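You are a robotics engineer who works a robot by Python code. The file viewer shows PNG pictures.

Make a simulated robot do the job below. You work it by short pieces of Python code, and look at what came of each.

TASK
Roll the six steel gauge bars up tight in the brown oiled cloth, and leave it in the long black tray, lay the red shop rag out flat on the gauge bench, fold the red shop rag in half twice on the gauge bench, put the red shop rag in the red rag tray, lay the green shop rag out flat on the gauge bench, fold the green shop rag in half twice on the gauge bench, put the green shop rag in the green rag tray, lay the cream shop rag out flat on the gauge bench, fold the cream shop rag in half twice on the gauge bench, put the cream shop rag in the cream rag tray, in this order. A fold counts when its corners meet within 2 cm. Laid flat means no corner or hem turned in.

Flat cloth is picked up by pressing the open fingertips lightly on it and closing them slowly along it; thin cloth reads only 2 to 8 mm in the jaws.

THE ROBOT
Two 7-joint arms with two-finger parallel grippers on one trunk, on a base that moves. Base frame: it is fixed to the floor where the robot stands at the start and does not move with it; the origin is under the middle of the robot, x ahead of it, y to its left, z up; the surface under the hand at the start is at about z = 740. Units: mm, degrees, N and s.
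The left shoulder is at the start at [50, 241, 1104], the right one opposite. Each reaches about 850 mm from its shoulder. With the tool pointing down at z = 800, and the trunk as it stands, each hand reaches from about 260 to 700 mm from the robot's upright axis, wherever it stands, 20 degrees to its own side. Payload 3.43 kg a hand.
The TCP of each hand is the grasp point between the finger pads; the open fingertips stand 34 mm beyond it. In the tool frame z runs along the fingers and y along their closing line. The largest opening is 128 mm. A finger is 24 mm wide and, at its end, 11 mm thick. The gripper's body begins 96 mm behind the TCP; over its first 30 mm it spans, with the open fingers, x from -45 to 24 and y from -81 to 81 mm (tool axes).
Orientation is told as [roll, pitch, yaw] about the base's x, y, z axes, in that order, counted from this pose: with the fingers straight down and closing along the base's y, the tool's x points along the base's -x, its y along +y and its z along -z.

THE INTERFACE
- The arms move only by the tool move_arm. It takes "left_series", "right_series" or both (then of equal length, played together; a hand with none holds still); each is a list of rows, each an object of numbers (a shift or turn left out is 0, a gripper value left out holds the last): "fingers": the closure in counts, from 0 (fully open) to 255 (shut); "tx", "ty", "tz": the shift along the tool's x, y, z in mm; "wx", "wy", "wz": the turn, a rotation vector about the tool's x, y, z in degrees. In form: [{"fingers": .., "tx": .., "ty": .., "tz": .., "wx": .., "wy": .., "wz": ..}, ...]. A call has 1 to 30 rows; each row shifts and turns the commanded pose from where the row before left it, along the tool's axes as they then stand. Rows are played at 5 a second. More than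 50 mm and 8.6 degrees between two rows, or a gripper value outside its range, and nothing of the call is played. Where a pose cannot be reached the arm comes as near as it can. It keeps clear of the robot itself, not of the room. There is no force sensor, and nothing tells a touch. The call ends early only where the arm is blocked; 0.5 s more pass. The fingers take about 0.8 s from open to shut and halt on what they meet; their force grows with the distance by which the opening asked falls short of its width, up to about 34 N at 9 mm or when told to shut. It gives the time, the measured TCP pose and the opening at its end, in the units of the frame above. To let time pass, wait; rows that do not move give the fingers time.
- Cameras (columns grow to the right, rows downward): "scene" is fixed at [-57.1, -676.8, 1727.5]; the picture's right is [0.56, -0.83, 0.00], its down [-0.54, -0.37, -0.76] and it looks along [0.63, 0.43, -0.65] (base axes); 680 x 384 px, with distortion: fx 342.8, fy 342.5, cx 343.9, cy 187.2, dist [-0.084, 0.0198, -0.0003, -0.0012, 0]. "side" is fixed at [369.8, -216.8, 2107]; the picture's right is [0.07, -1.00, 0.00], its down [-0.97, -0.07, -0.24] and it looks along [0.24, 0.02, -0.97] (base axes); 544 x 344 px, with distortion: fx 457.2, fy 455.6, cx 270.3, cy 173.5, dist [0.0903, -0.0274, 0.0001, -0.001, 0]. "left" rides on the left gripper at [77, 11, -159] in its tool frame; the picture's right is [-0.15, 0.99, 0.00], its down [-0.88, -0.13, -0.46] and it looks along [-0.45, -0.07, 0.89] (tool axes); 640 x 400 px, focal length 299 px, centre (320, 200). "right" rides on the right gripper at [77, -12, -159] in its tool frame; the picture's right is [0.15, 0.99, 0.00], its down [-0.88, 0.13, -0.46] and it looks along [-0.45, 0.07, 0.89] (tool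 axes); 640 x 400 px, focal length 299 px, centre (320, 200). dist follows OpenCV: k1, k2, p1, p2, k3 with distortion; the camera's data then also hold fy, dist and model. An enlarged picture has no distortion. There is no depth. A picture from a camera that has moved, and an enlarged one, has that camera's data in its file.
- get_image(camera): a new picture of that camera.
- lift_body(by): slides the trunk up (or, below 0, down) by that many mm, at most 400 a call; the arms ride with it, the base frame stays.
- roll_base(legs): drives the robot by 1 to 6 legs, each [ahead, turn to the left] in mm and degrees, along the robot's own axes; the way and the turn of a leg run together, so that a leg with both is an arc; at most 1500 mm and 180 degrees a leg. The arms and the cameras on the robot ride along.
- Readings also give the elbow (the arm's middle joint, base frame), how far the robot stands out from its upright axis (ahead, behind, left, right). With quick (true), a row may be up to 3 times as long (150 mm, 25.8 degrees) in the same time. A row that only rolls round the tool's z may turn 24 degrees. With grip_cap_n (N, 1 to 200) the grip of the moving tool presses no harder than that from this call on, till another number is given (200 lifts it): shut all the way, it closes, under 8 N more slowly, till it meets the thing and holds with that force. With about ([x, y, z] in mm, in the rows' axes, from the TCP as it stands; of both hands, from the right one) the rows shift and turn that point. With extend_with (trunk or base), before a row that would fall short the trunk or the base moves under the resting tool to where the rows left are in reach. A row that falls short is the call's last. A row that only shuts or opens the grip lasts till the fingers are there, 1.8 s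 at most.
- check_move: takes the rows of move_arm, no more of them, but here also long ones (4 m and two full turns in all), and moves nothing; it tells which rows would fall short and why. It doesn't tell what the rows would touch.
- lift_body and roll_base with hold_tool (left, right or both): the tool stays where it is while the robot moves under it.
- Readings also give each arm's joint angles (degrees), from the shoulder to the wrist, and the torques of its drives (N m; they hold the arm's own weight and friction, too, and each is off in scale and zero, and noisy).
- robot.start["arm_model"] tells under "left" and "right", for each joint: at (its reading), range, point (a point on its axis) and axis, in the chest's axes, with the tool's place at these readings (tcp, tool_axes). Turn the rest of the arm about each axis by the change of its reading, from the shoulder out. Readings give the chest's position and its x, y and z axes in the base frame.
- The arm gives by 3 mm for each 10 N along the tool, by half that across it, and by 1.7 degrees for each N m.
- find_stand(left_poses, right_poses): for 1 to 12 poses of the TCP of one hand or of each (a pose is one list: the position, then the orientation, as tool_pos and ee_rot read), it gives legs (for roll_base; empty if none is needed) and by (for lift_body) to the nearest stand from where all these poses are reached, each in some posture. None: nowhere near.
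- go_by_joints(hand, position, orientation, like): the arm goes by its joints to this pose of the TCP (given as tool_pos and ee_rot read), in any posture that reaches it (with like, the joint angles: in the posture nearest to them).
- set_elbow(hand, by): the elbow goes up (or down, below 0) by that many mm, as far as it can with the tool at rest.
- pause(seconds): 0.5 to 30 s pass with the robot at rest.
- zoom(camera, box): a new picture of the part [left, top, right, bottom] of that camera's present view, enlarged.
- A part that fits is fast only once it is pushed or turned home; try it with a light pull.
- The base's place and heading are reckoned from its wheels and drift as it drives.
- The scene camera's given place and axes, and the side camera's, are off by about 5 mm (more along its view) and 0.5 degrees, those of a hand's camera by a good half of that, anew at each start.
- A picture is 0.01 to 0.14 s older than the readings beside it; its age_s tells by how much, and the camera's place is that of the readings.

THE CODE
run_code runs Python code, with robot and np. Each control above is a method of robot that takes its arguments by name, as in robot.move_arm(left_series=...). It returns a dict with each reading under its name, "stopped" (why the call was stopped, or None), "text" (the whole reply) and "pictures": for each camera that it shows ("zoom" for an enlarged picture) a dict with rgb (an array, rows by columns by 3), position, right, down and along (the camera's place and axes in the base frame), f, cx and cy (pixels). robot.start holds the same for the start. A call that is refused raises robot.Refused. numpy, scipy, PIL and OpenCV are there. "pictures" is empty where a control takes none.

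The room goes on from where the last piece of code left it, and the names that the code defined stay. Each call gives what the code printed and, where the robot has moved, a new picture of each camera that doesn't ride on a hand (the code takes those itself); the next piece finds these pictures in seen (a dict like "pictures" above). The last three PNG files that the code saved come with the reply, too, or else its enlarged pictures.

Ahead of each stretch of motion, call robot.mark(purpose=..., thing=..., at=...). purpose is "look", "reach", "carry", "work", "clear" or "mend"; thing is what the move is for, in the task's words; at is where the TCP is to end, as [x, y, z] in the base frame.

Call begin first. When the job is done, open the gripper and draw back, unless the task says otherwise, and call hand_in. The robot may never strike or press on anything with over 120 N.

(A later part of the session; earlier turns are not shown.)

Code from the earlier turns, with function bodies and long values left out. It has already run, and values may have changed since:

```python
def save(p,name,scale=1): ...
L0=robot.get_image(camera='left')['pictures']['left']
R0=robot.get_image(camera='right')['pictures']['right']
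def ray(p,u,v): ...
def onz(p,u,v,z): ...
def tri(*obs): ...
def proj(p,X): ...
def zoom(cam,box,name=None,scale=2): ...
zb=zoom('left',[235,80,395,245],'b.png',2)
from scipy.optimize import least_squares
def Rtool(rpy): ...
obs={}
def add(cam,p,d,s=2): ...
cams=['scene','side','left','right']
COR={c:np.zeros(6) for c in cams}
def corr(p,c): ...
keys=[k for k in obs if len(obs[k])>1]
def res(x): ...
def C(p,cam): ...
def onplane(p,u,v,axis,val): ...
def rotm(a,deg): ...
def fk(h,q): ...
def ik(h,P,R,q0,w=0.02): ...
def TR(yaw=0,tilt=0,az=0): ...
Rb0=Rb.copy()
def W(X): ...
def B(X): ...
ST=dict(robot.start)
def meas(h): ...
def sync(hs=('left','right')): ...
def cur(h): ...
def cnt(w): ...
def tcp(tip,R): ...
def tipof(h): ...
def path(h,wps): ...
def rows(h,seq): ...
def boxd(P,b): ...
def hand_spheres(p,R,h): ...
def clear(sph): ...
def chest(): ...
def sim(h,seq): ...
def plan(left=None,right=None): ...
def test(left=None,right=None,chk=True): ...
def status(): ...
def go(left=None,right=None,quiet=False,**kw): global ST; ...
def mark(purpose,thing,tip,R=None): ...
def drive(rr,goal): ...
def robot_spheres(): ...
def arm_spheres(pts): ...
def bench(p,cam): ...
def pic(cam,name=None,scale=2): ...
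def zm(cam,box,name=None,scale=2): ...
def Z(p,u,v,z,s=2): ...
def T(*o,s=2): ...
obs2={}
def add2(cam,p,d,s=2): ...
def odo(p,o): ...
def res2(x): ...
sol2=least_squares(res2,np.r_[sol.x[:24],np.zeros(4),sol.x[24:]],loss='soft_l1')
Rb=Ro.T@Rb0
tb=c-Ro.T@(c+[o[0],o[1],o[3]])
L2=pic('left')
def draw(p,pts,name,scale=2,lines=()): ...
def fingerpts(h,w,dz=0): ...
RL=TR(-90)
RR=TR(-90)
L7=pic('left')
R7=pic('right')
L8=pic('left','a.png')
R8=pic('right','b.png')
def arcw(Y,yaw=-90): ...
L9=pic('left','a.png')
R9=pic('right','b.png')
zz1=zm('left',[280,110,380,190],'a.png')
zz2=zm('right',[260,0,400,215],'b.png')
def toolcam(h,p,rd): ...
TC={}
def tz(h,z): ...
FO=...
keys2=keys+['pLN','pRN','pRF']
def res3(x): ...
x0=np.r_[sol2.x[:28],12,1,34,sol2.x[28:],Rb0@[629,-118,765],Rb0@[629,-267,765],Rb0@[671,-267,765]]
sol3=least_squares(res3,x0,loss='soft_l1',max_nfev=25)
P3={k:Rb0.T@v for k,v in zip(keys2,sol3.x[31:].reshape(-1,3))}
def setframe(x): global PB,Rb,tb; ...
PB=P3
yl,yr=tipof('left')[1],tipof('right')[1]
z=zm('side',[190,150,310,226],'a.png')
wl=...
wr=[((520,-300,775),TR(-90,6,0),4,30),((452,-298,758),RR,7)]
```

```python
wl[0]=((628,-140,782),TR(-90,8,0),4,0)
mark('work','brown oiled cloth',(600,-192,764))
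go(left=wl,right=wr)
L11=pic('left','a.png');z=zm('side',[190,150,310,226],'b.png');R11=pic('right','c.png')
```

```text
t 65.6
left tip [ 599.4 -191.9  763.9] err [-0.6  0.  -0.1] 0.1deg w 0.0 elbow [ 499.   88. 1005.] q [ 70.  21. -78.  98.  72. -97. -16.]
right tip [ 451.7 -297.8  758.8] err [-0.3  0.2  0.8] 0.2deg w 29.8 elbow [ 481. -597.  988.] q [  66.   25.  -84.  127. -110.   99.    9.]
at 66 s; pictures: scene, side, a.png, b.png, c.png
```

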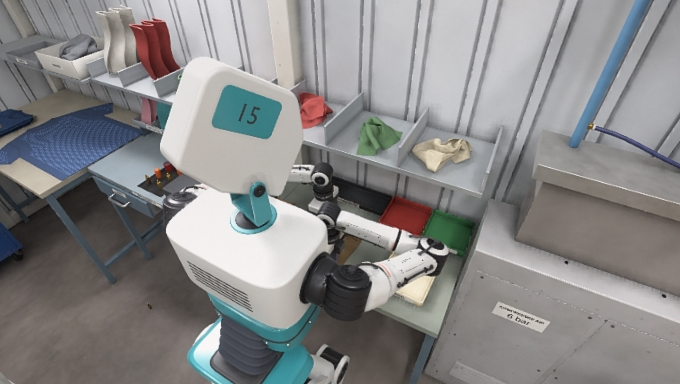

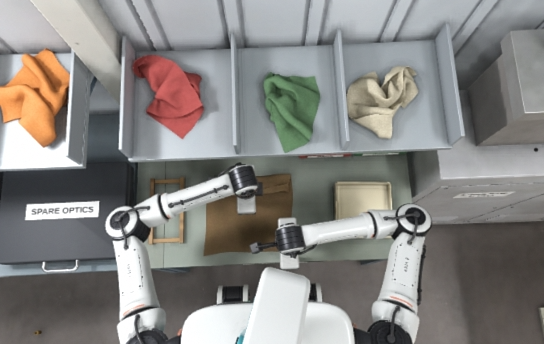

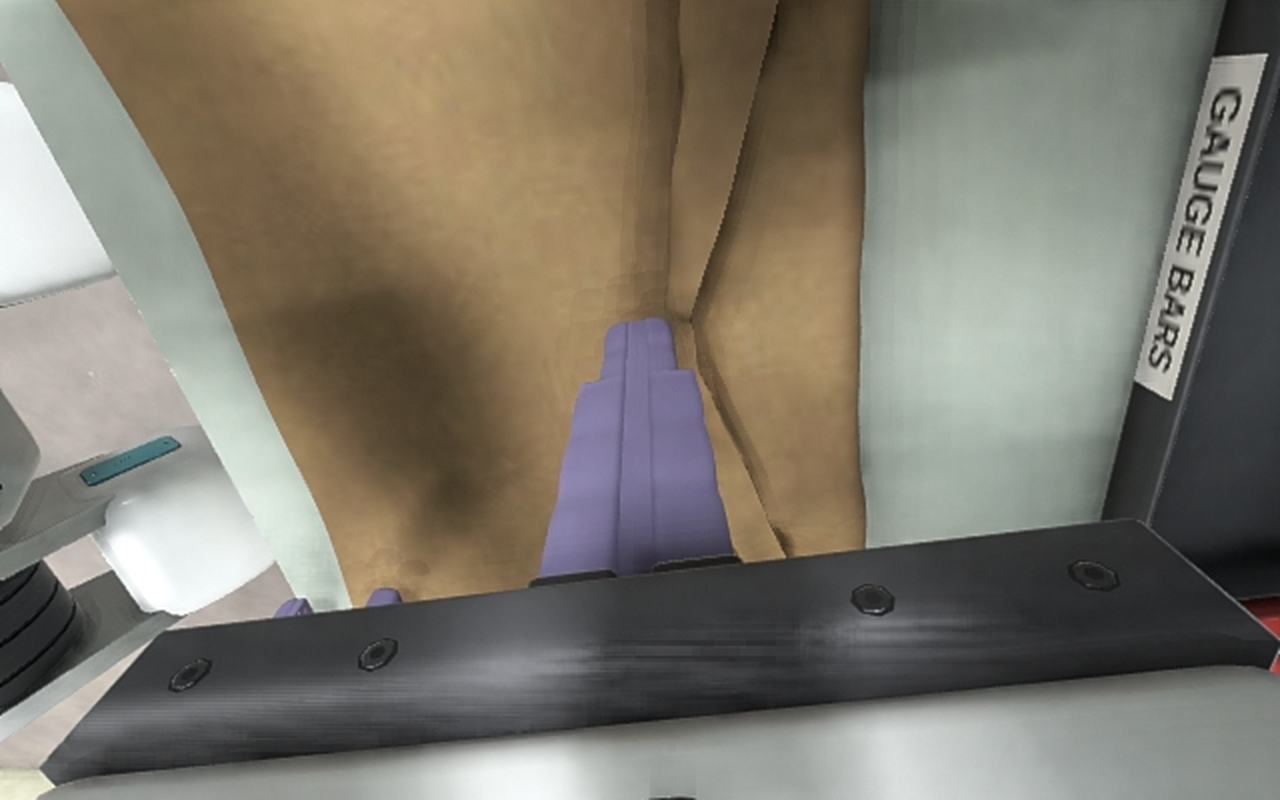

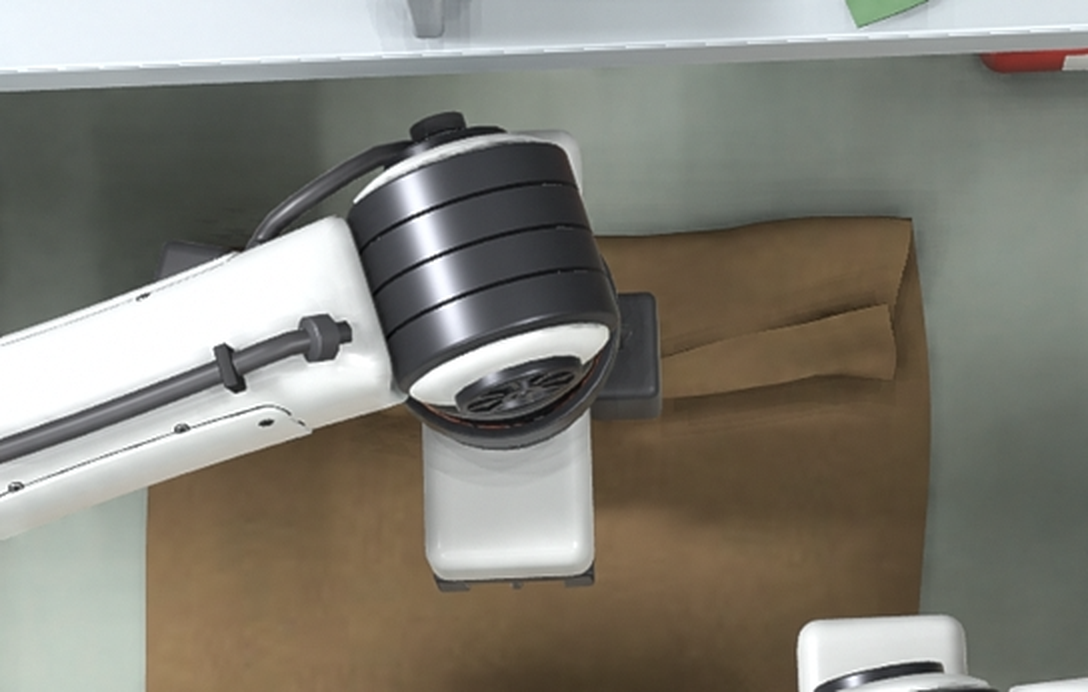

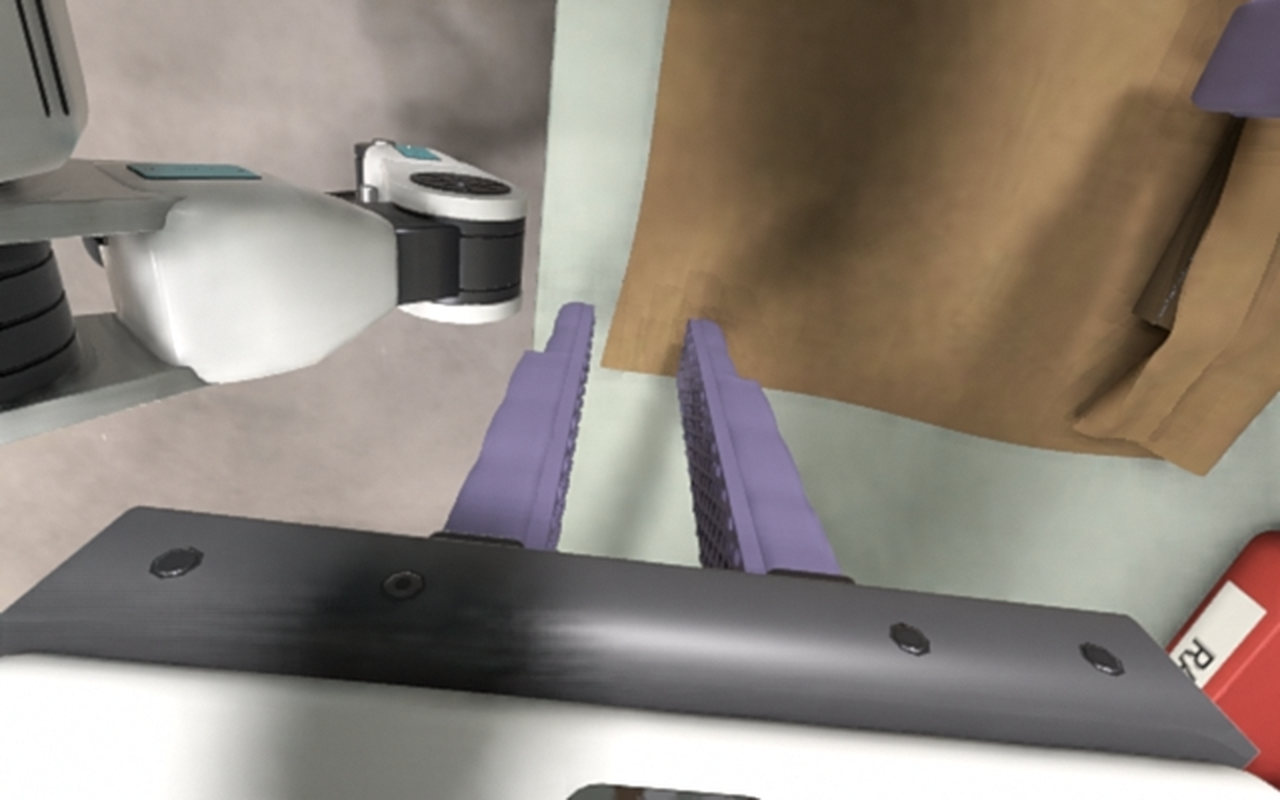

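```python
print('right hem',Z(R11,603,366,741),Z(R11,622,285,741))
wl=[((560,-150,776),RL,3,30),((490,-88,772),RL,4),((452,-77,756),RL,4)]
test(left=wl,chk=False)
mark('reach','brown oiled cloth',(452,-77,756))
go(left=wl)
L12=pic('left');draw(L12,fingerpts('left',30,-15),'a.png');z=zm('side',[190,150,310,226],'b.png')
```

```text
right hem [ 441.8 -317.2  741. ] [ 444.6 -284.9  741. ]
 sim left ik err 0.0 clearance (39, 'shelf', 8, 0) q end [ 60.  49. -78. 138.  69. -97.  -4.] j4 101.0 138.0 |j6| 99.0 |j7| 15.0
  left 11 rows, max step 27.0 mm 0.0 deg
  hand-hand gap (48, 2)
t 68.2
left tip [453.1 -77.1 757.1] err [ 1.  -0.2  1.1] 0.2deg w 30.2 elbow [414. 219. 996.] q [ 60.  48. -78. 138.  69. -97.  -4.]
right tip [ 451.7 -297.8  758.6] err [-0.3  0.2  0.6] 0.2deg w 29.8 elbow [ 481. -597.  988.] q [  66.   25.  -84.  127. -110.   99.    9.]
at 68 s; pictures: scene, side, a.png, b.png
```

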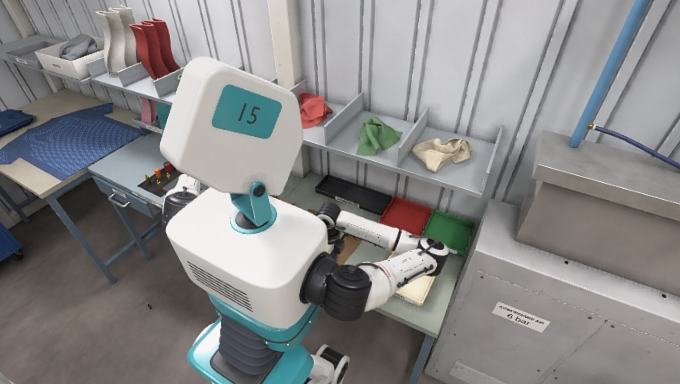

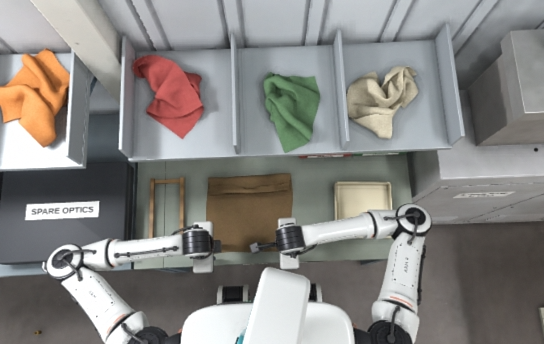

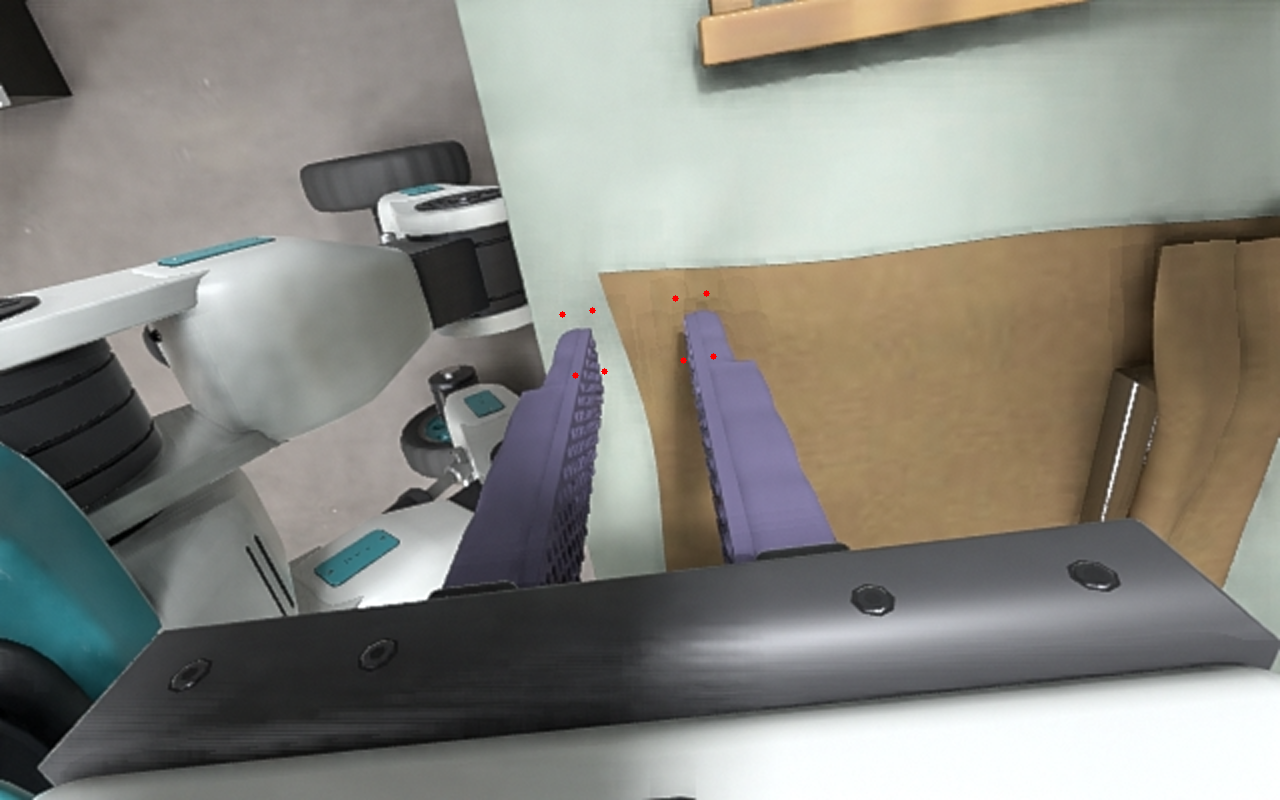

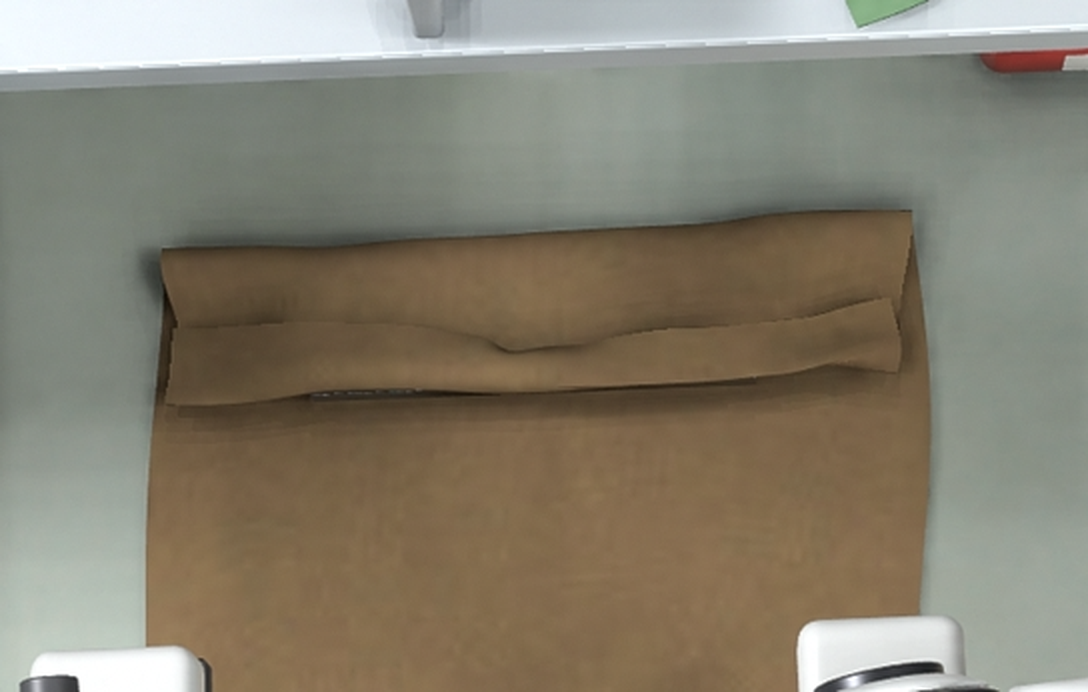

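```python
q1=zm('left',[510,100,640,270],'a.png');q2=zm('right',[520,20,640,245],'b.png')
for n,u,v,zz in [('bar L',315,395,765),('apex mid',530,390,768),('hem mid',510,348,772),('hem L',380,322,772),('hem R',680,328,772),('apex L',380,386,768),('apex R',680,381,768),('far mid',530,232,758)]: print(n,Z(z,u,v,zz))
print('L hem',Z(L12,598,272,741),Z(L12,635,370,741),Z(L12,660,500,741))
```

```text
bar L [ 624.4 -121.   765. ]
apex mid [ 622.7 -192.8  768. ]
hem mid [ 636.4 -186.7  772. ]
hem L [ 646.9 -143.6  772. ]
hem R [ 641.1 -243.5  772. ]
apex L [ 626.  -142.9  768. ]
apex R [ 623.9 -242.8  768. ]
far mid [ 679.4 -193.7  758. ]
L hem [441.6 -51.8 741. ] [448.7 -90.4 741. ] [ 449.9 -150.9  741. ]
at 68 s; pictures: a.png, b.png
```

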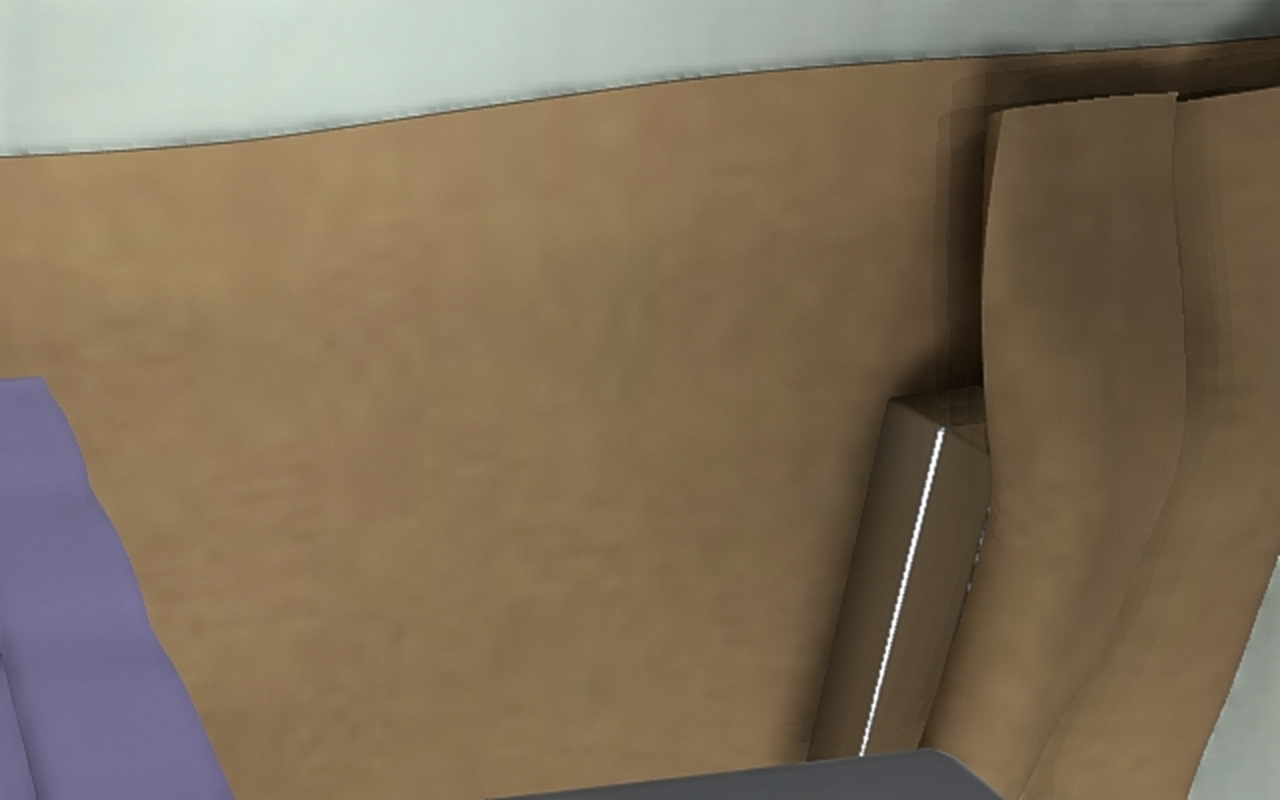

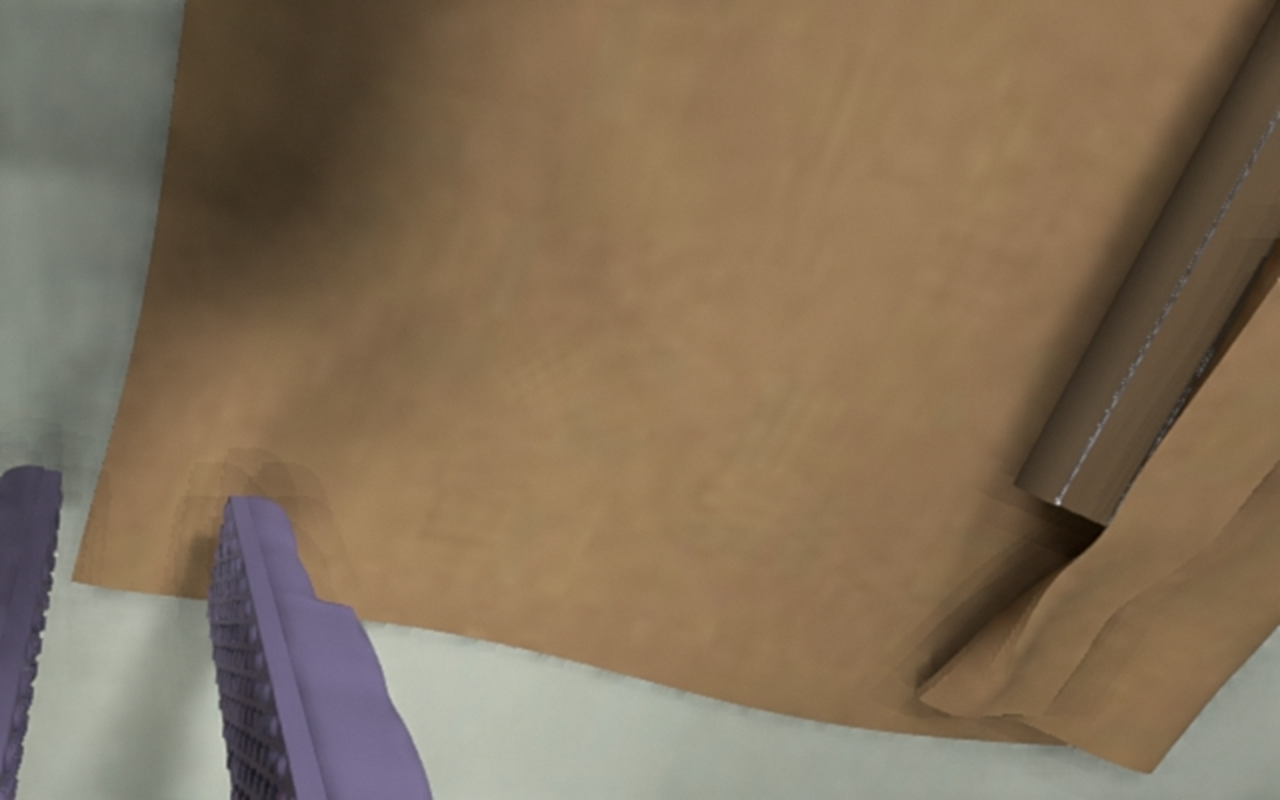

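```python
R0_=TR(0)
wl=[((540,-120,782),TR(-50),6,112),((625,-186,783),TR(-6),6),((647,-193,779),R0_,2),((646,-193,768.5),R0_,3),((617,-193,767.5),R0_,5),((613,-193,760),R0_,2),((613,-193,745.5),R0_,3),((590,-193,746),R0_,3)]
test(left=wl)
```

```text
sim left ik err 0.0 clearance (11, 'shelf', 8, 11) q end [  61.   20.  -71.   99.   64. -102.   73.] j4 86.0 136.0 |j6| 104.0 |j7| 73.0
  left 30 rows, max step 19.8 mm 7.3 deg
  hand-hand gap (25, 29)
   every row is in reach
at 68 s; pictures: scene, side
```

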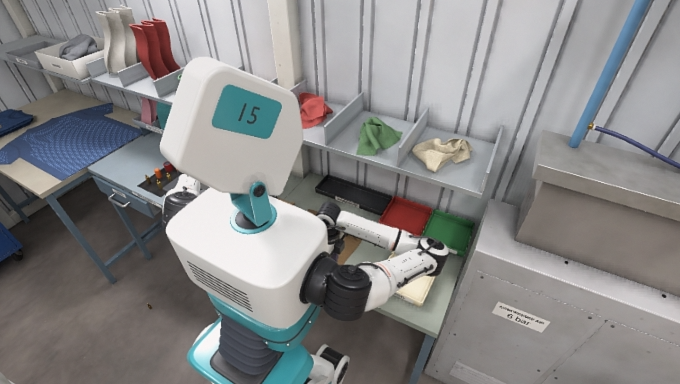

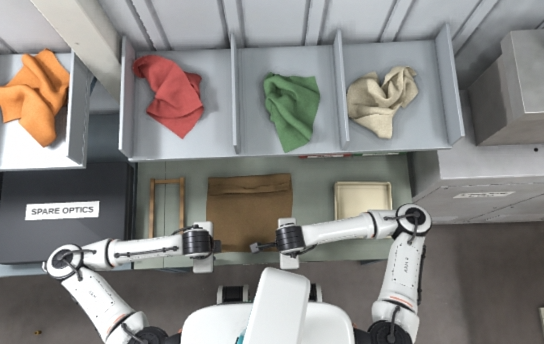

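```python
mark('work','brown oiled cloth',(613,-193,745.5))
go(left=wl[:-1])
L13=pic('left','a.png');R13=pic('right','b.png')
```

```text
t 73.8
left tip [ 617.1 -194.9  764.1] err [ 3.2 -1.8 18.6] 1.6deg w 112.6 elbow [497.  79. 995.] q [ 67.  19. -74.  95.  68. -99.  72.]
right tip [ 451.6 -298.6  758.3] err [-0.4 -0.6  0.3] 0.2deg w 29.8 elbow [ 479. -593.  985.] q [  66.   25.  -84.  127. -110.   99.    9.]
at 75 s; pictures: scene, side, a.png, b.png
```

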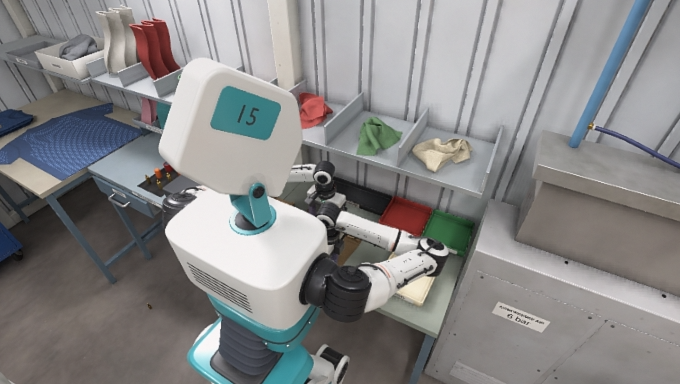

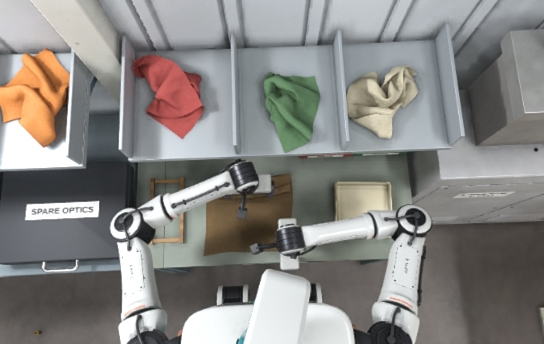

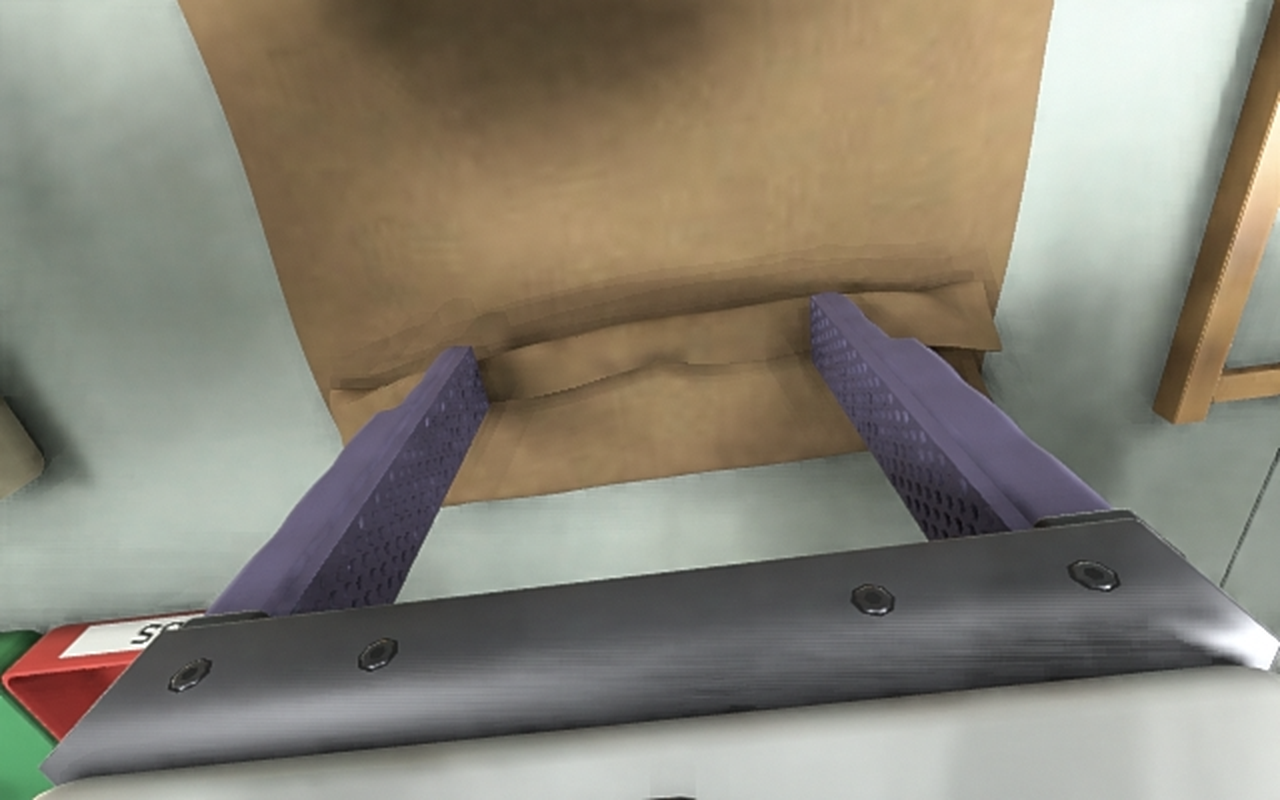

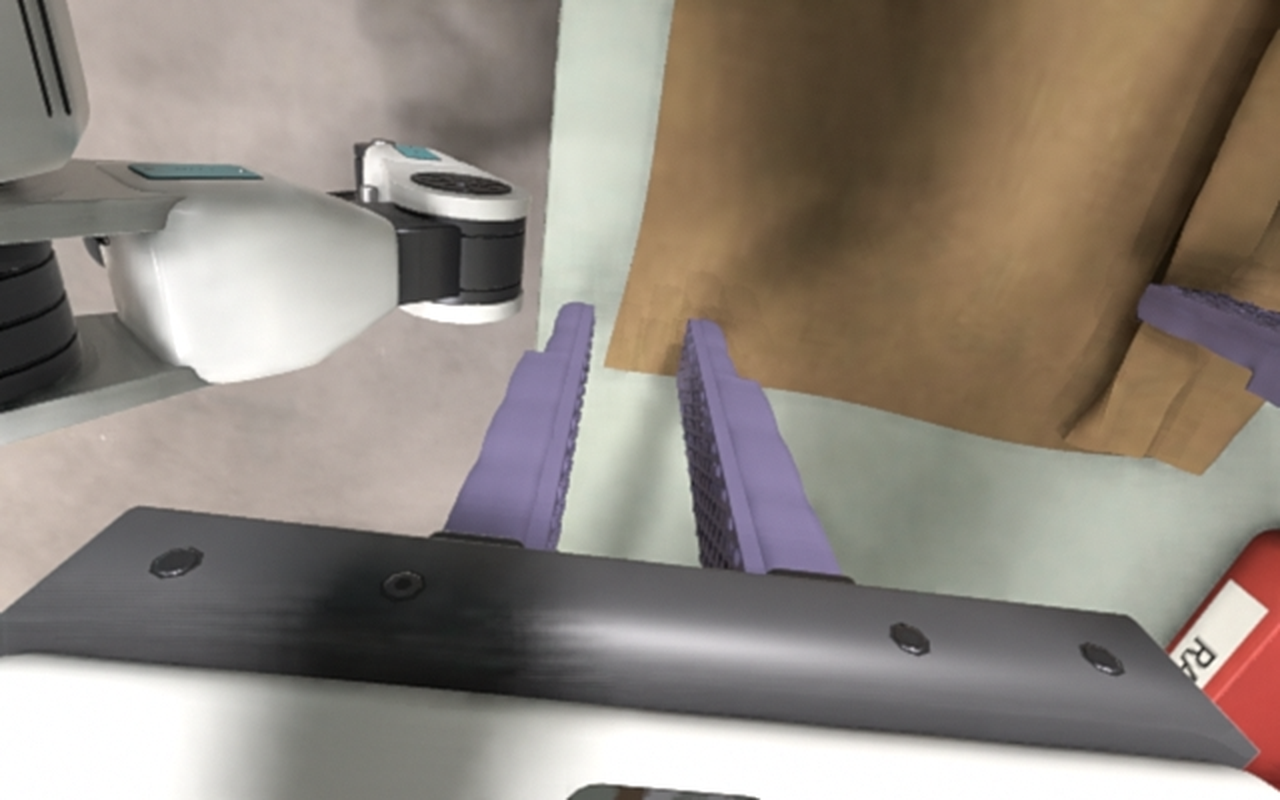

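```python
mark('mend','brown oiled cloth',(615,-193,767))
go(left=[((615,-193,767),R0_,2)])
L14=pic('left','a.png');q2=zm('right',[520,60,640,245],'b.png');q3=zm('side',[190,150,310,226],'c.png')
```

```text
t 75.7
left tip [ 615.8 -193.9  767.4] err [ 0.8 -0.9  0.4] 0.2deg w 112.7 elbow [501.  81. 991.] q [  68.   19.  -73.   94.   69. -100.   71.]
right tip [ 451.2 -298.4  759.1] err [-0.7 -0.4  1.1] 0.3deg w 29.8 elbow [ 479. -593.  985.] q [  66.   25.  -84.  127. -110.  100.    9.]
at 76 s; pictures: scene, side, a.png, b.png, c.png
```

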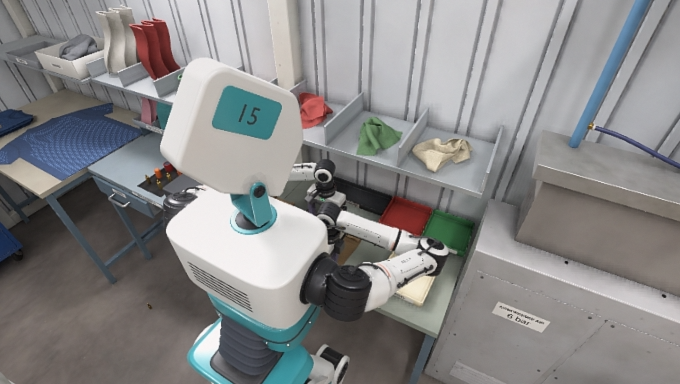

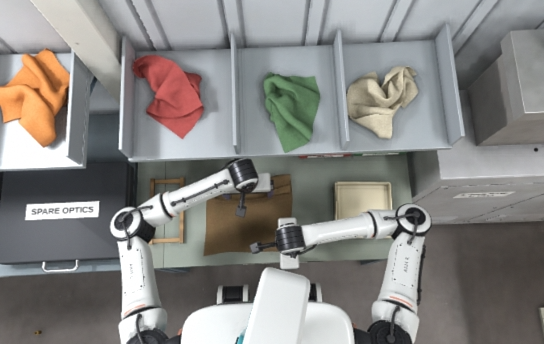

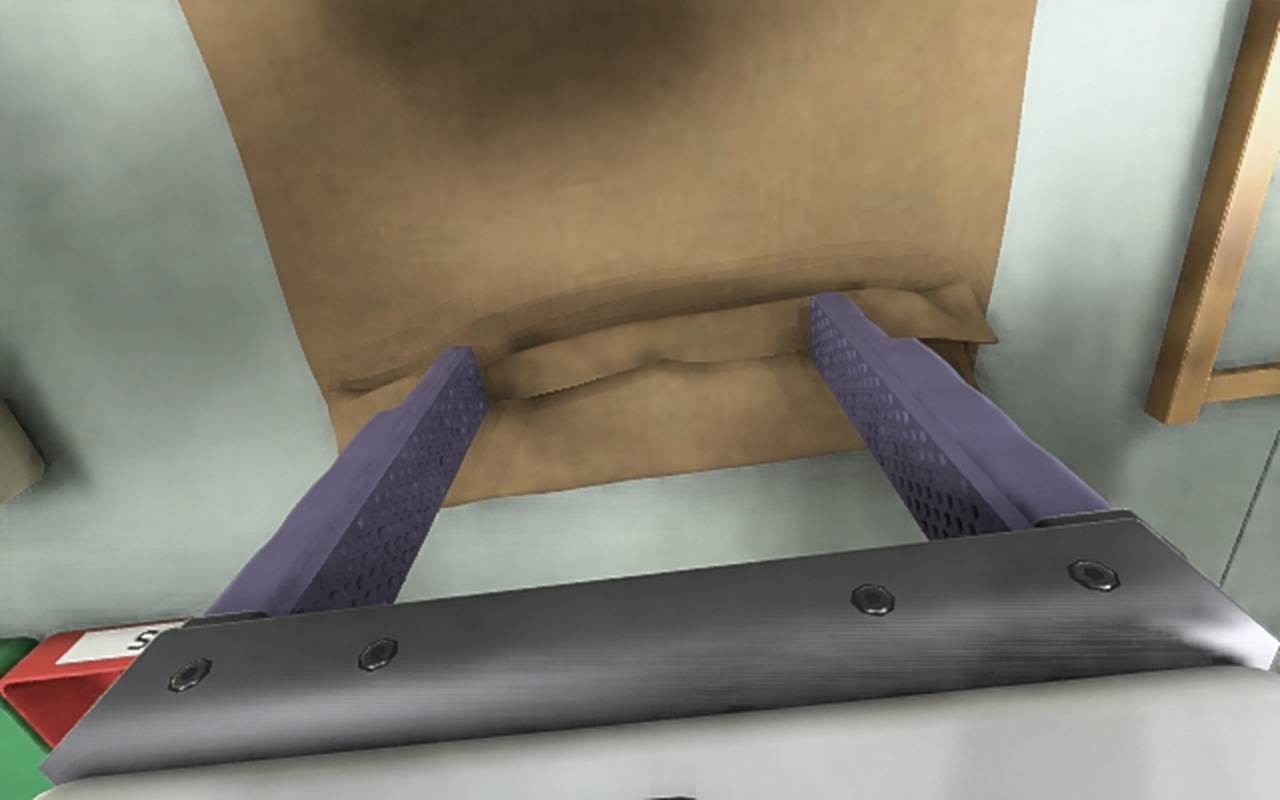

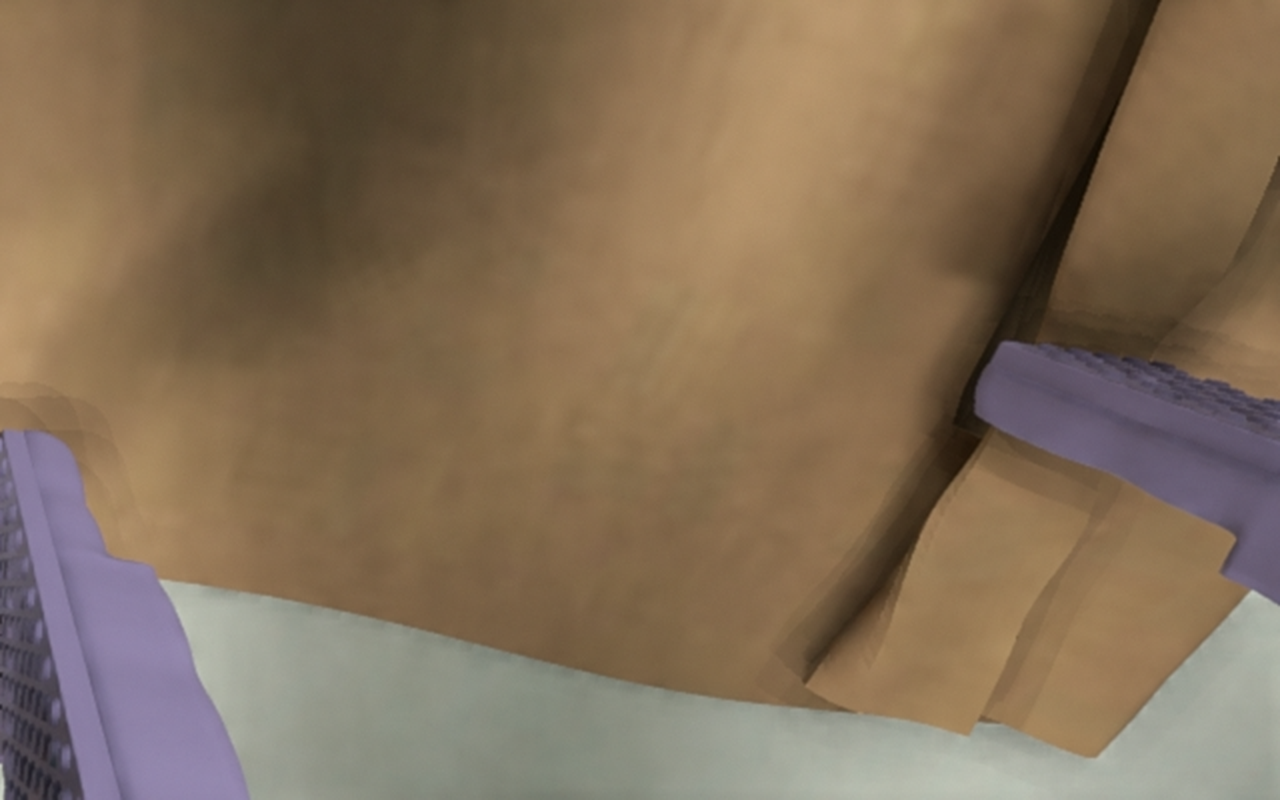

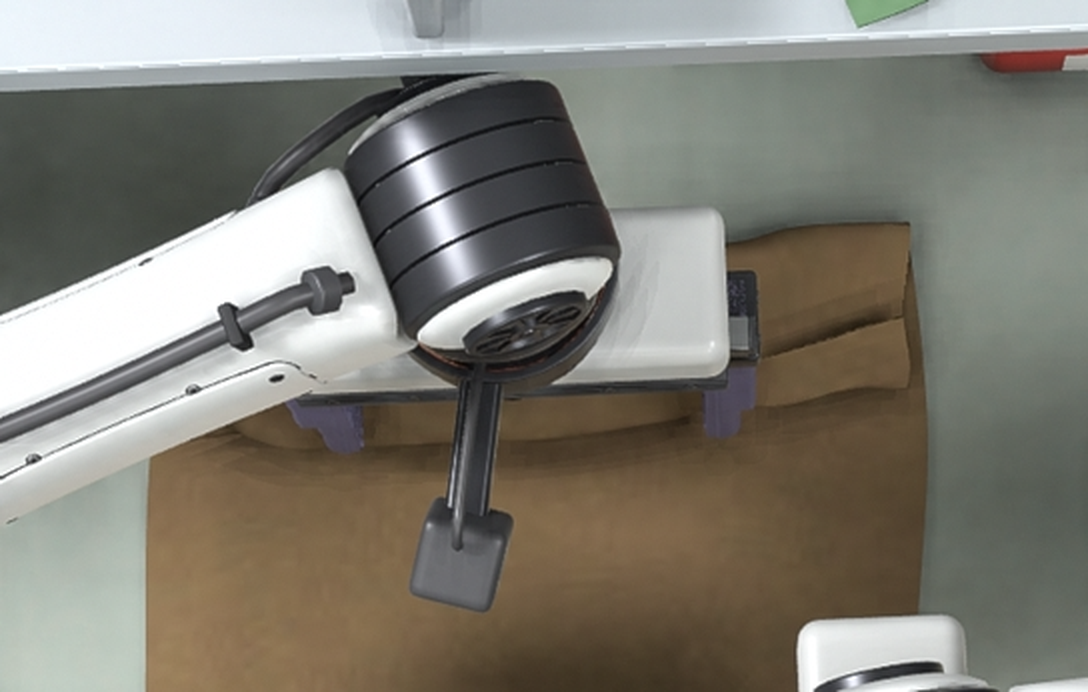

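```python
print('bar near right bottom',Z(q2,955,428,742))
for n,u,v,zz in [('apex mid',660,320,765),('hem mid',660,362,772),('apex L',800,297,765),('apex R',500,352,765),('far mid',660,480,760),('far L',860,452,760),('far R',450,505,760)]: print(n,Z(L14,u,v,zz))
q4=zm('left',[230,120,430,245],'a.png');q5=zm('right',[560,100,620,190],'b.png')
```

```text
bar near right bottom [ 628.3 -269.2  742. ]
apex mid [ 606.3 -183.8  765. ]
hem mid [ 618.6 -185.6  772. ]
apex L [ 605.2 -136.6  765. ]
apex R [ 609.6 -240.5  765. ]
far mid [ 674.4 -192.8  760. ]
far L [ 673.  -114.2  760. ]
far R [ 673.9 -279.3  760. ]
at 76 s; pictures: a.png, b.png
```

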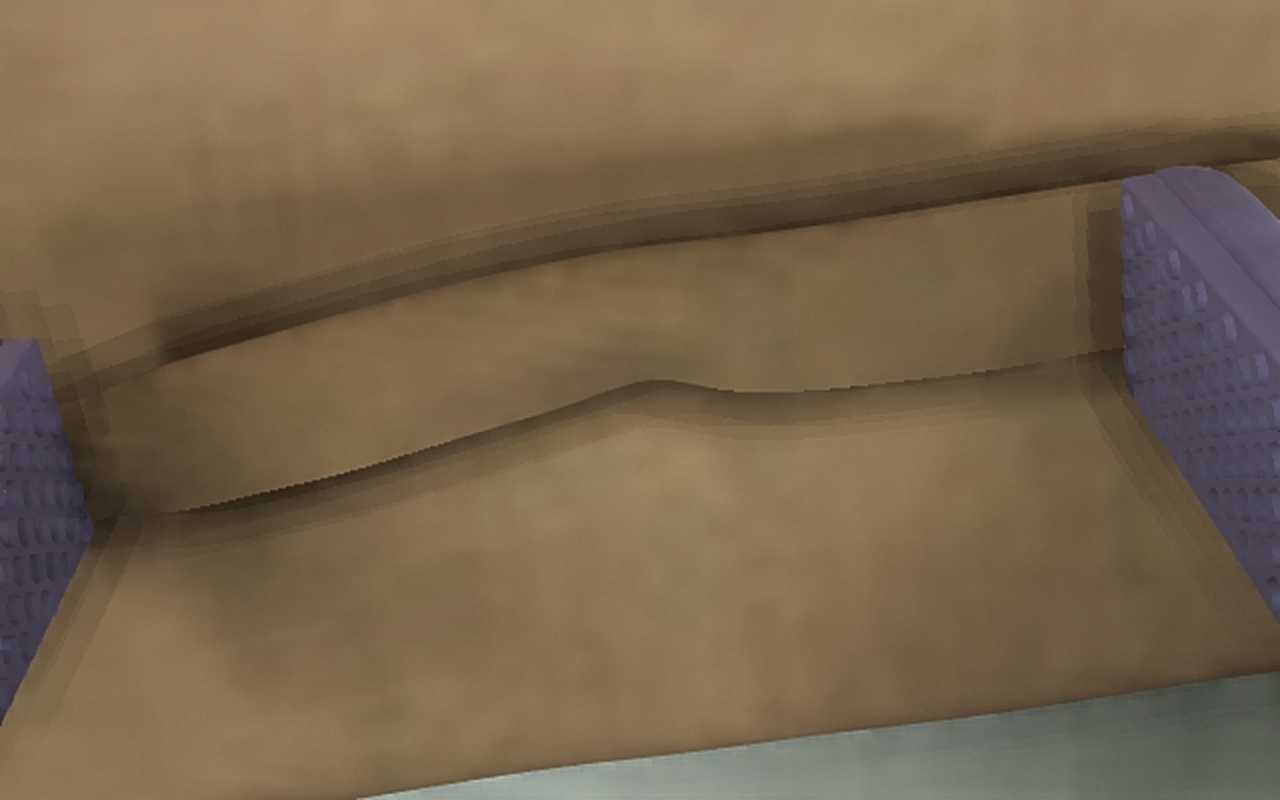

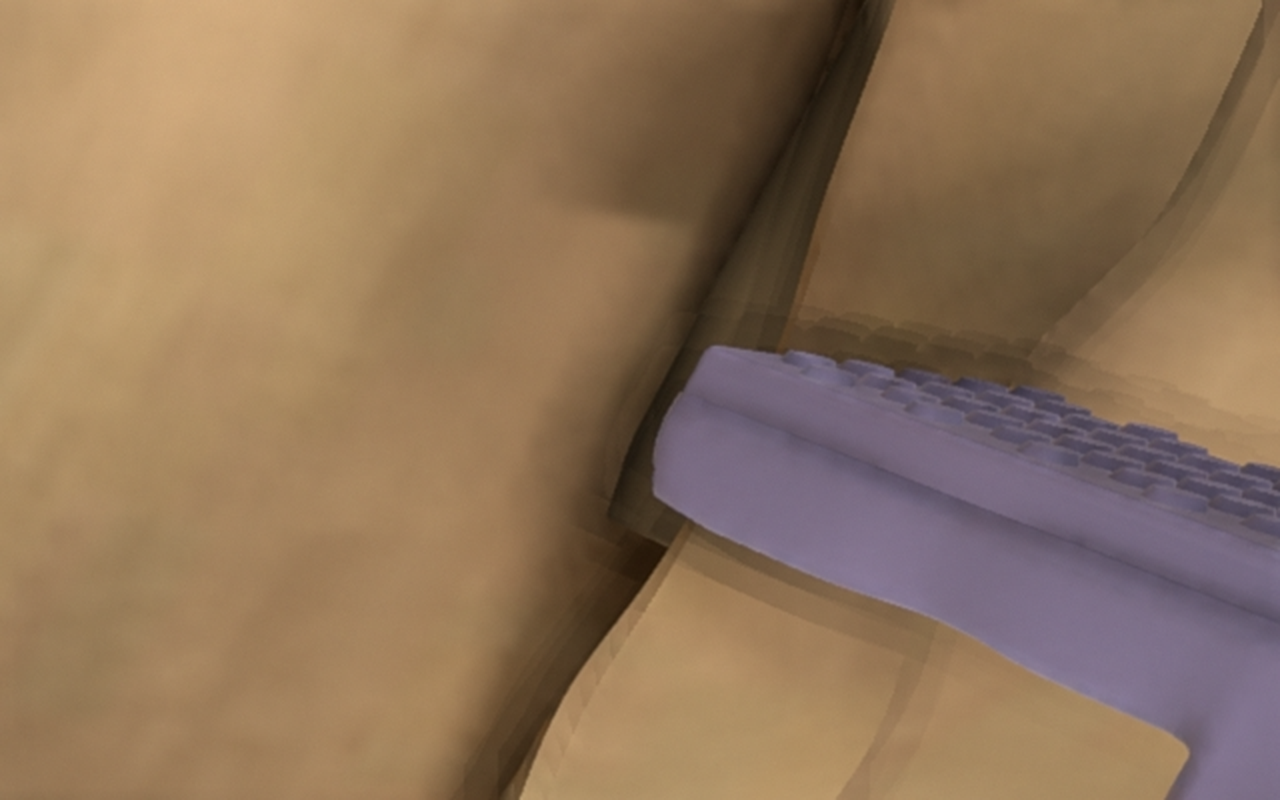

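```python
mark('work','brown oiled cloth',(605,-193,747))
go(left=[((606,-193,766),R0_,2),((605,-193,758),R0_,2)])
if B(meas('left')[0])[2]-34<761:
    go(left=[((605,-193,747),R0_,3)])
L15=pic('left','a.png');q2=zm('right',[520,60,640,245],'b.png')
```

```text
t 76.9
left tip [ 604.9 -194.3  759.4] err [-0.1 -1.3  1.4] 0.2deg w 112.7 elbow [497.  84. 987.] q [  66.   19.  -74.   96.   68. -100.   72.]
right tip [ 451.2 -298.5  758.6] err [-0.7 -0.4  0.6] 0.3deg w 29.8 elbow [ 479. -593.  985.] q [  66.   25.  -84.  127. -110.  100.    9.]
t 77.9
left tip [ 604.6 -192.9  746.7] err [-0.4  0.  -0.3] 0.1deg w 112.7 elbow [492.  86. 981.] q [ 65.  19. -74.  96.  67. -99.  72.]
right tip [ 451.8 -297.8  757.5] err [-0.1  0.2 -0.5] 0.3deg w 29.8 elbow [ 479. -593.  985.] q [  66.   25.  -84.  127. -110.  100.    9.]
at 78 s; pictures: scene, side, a.png, b.png
```

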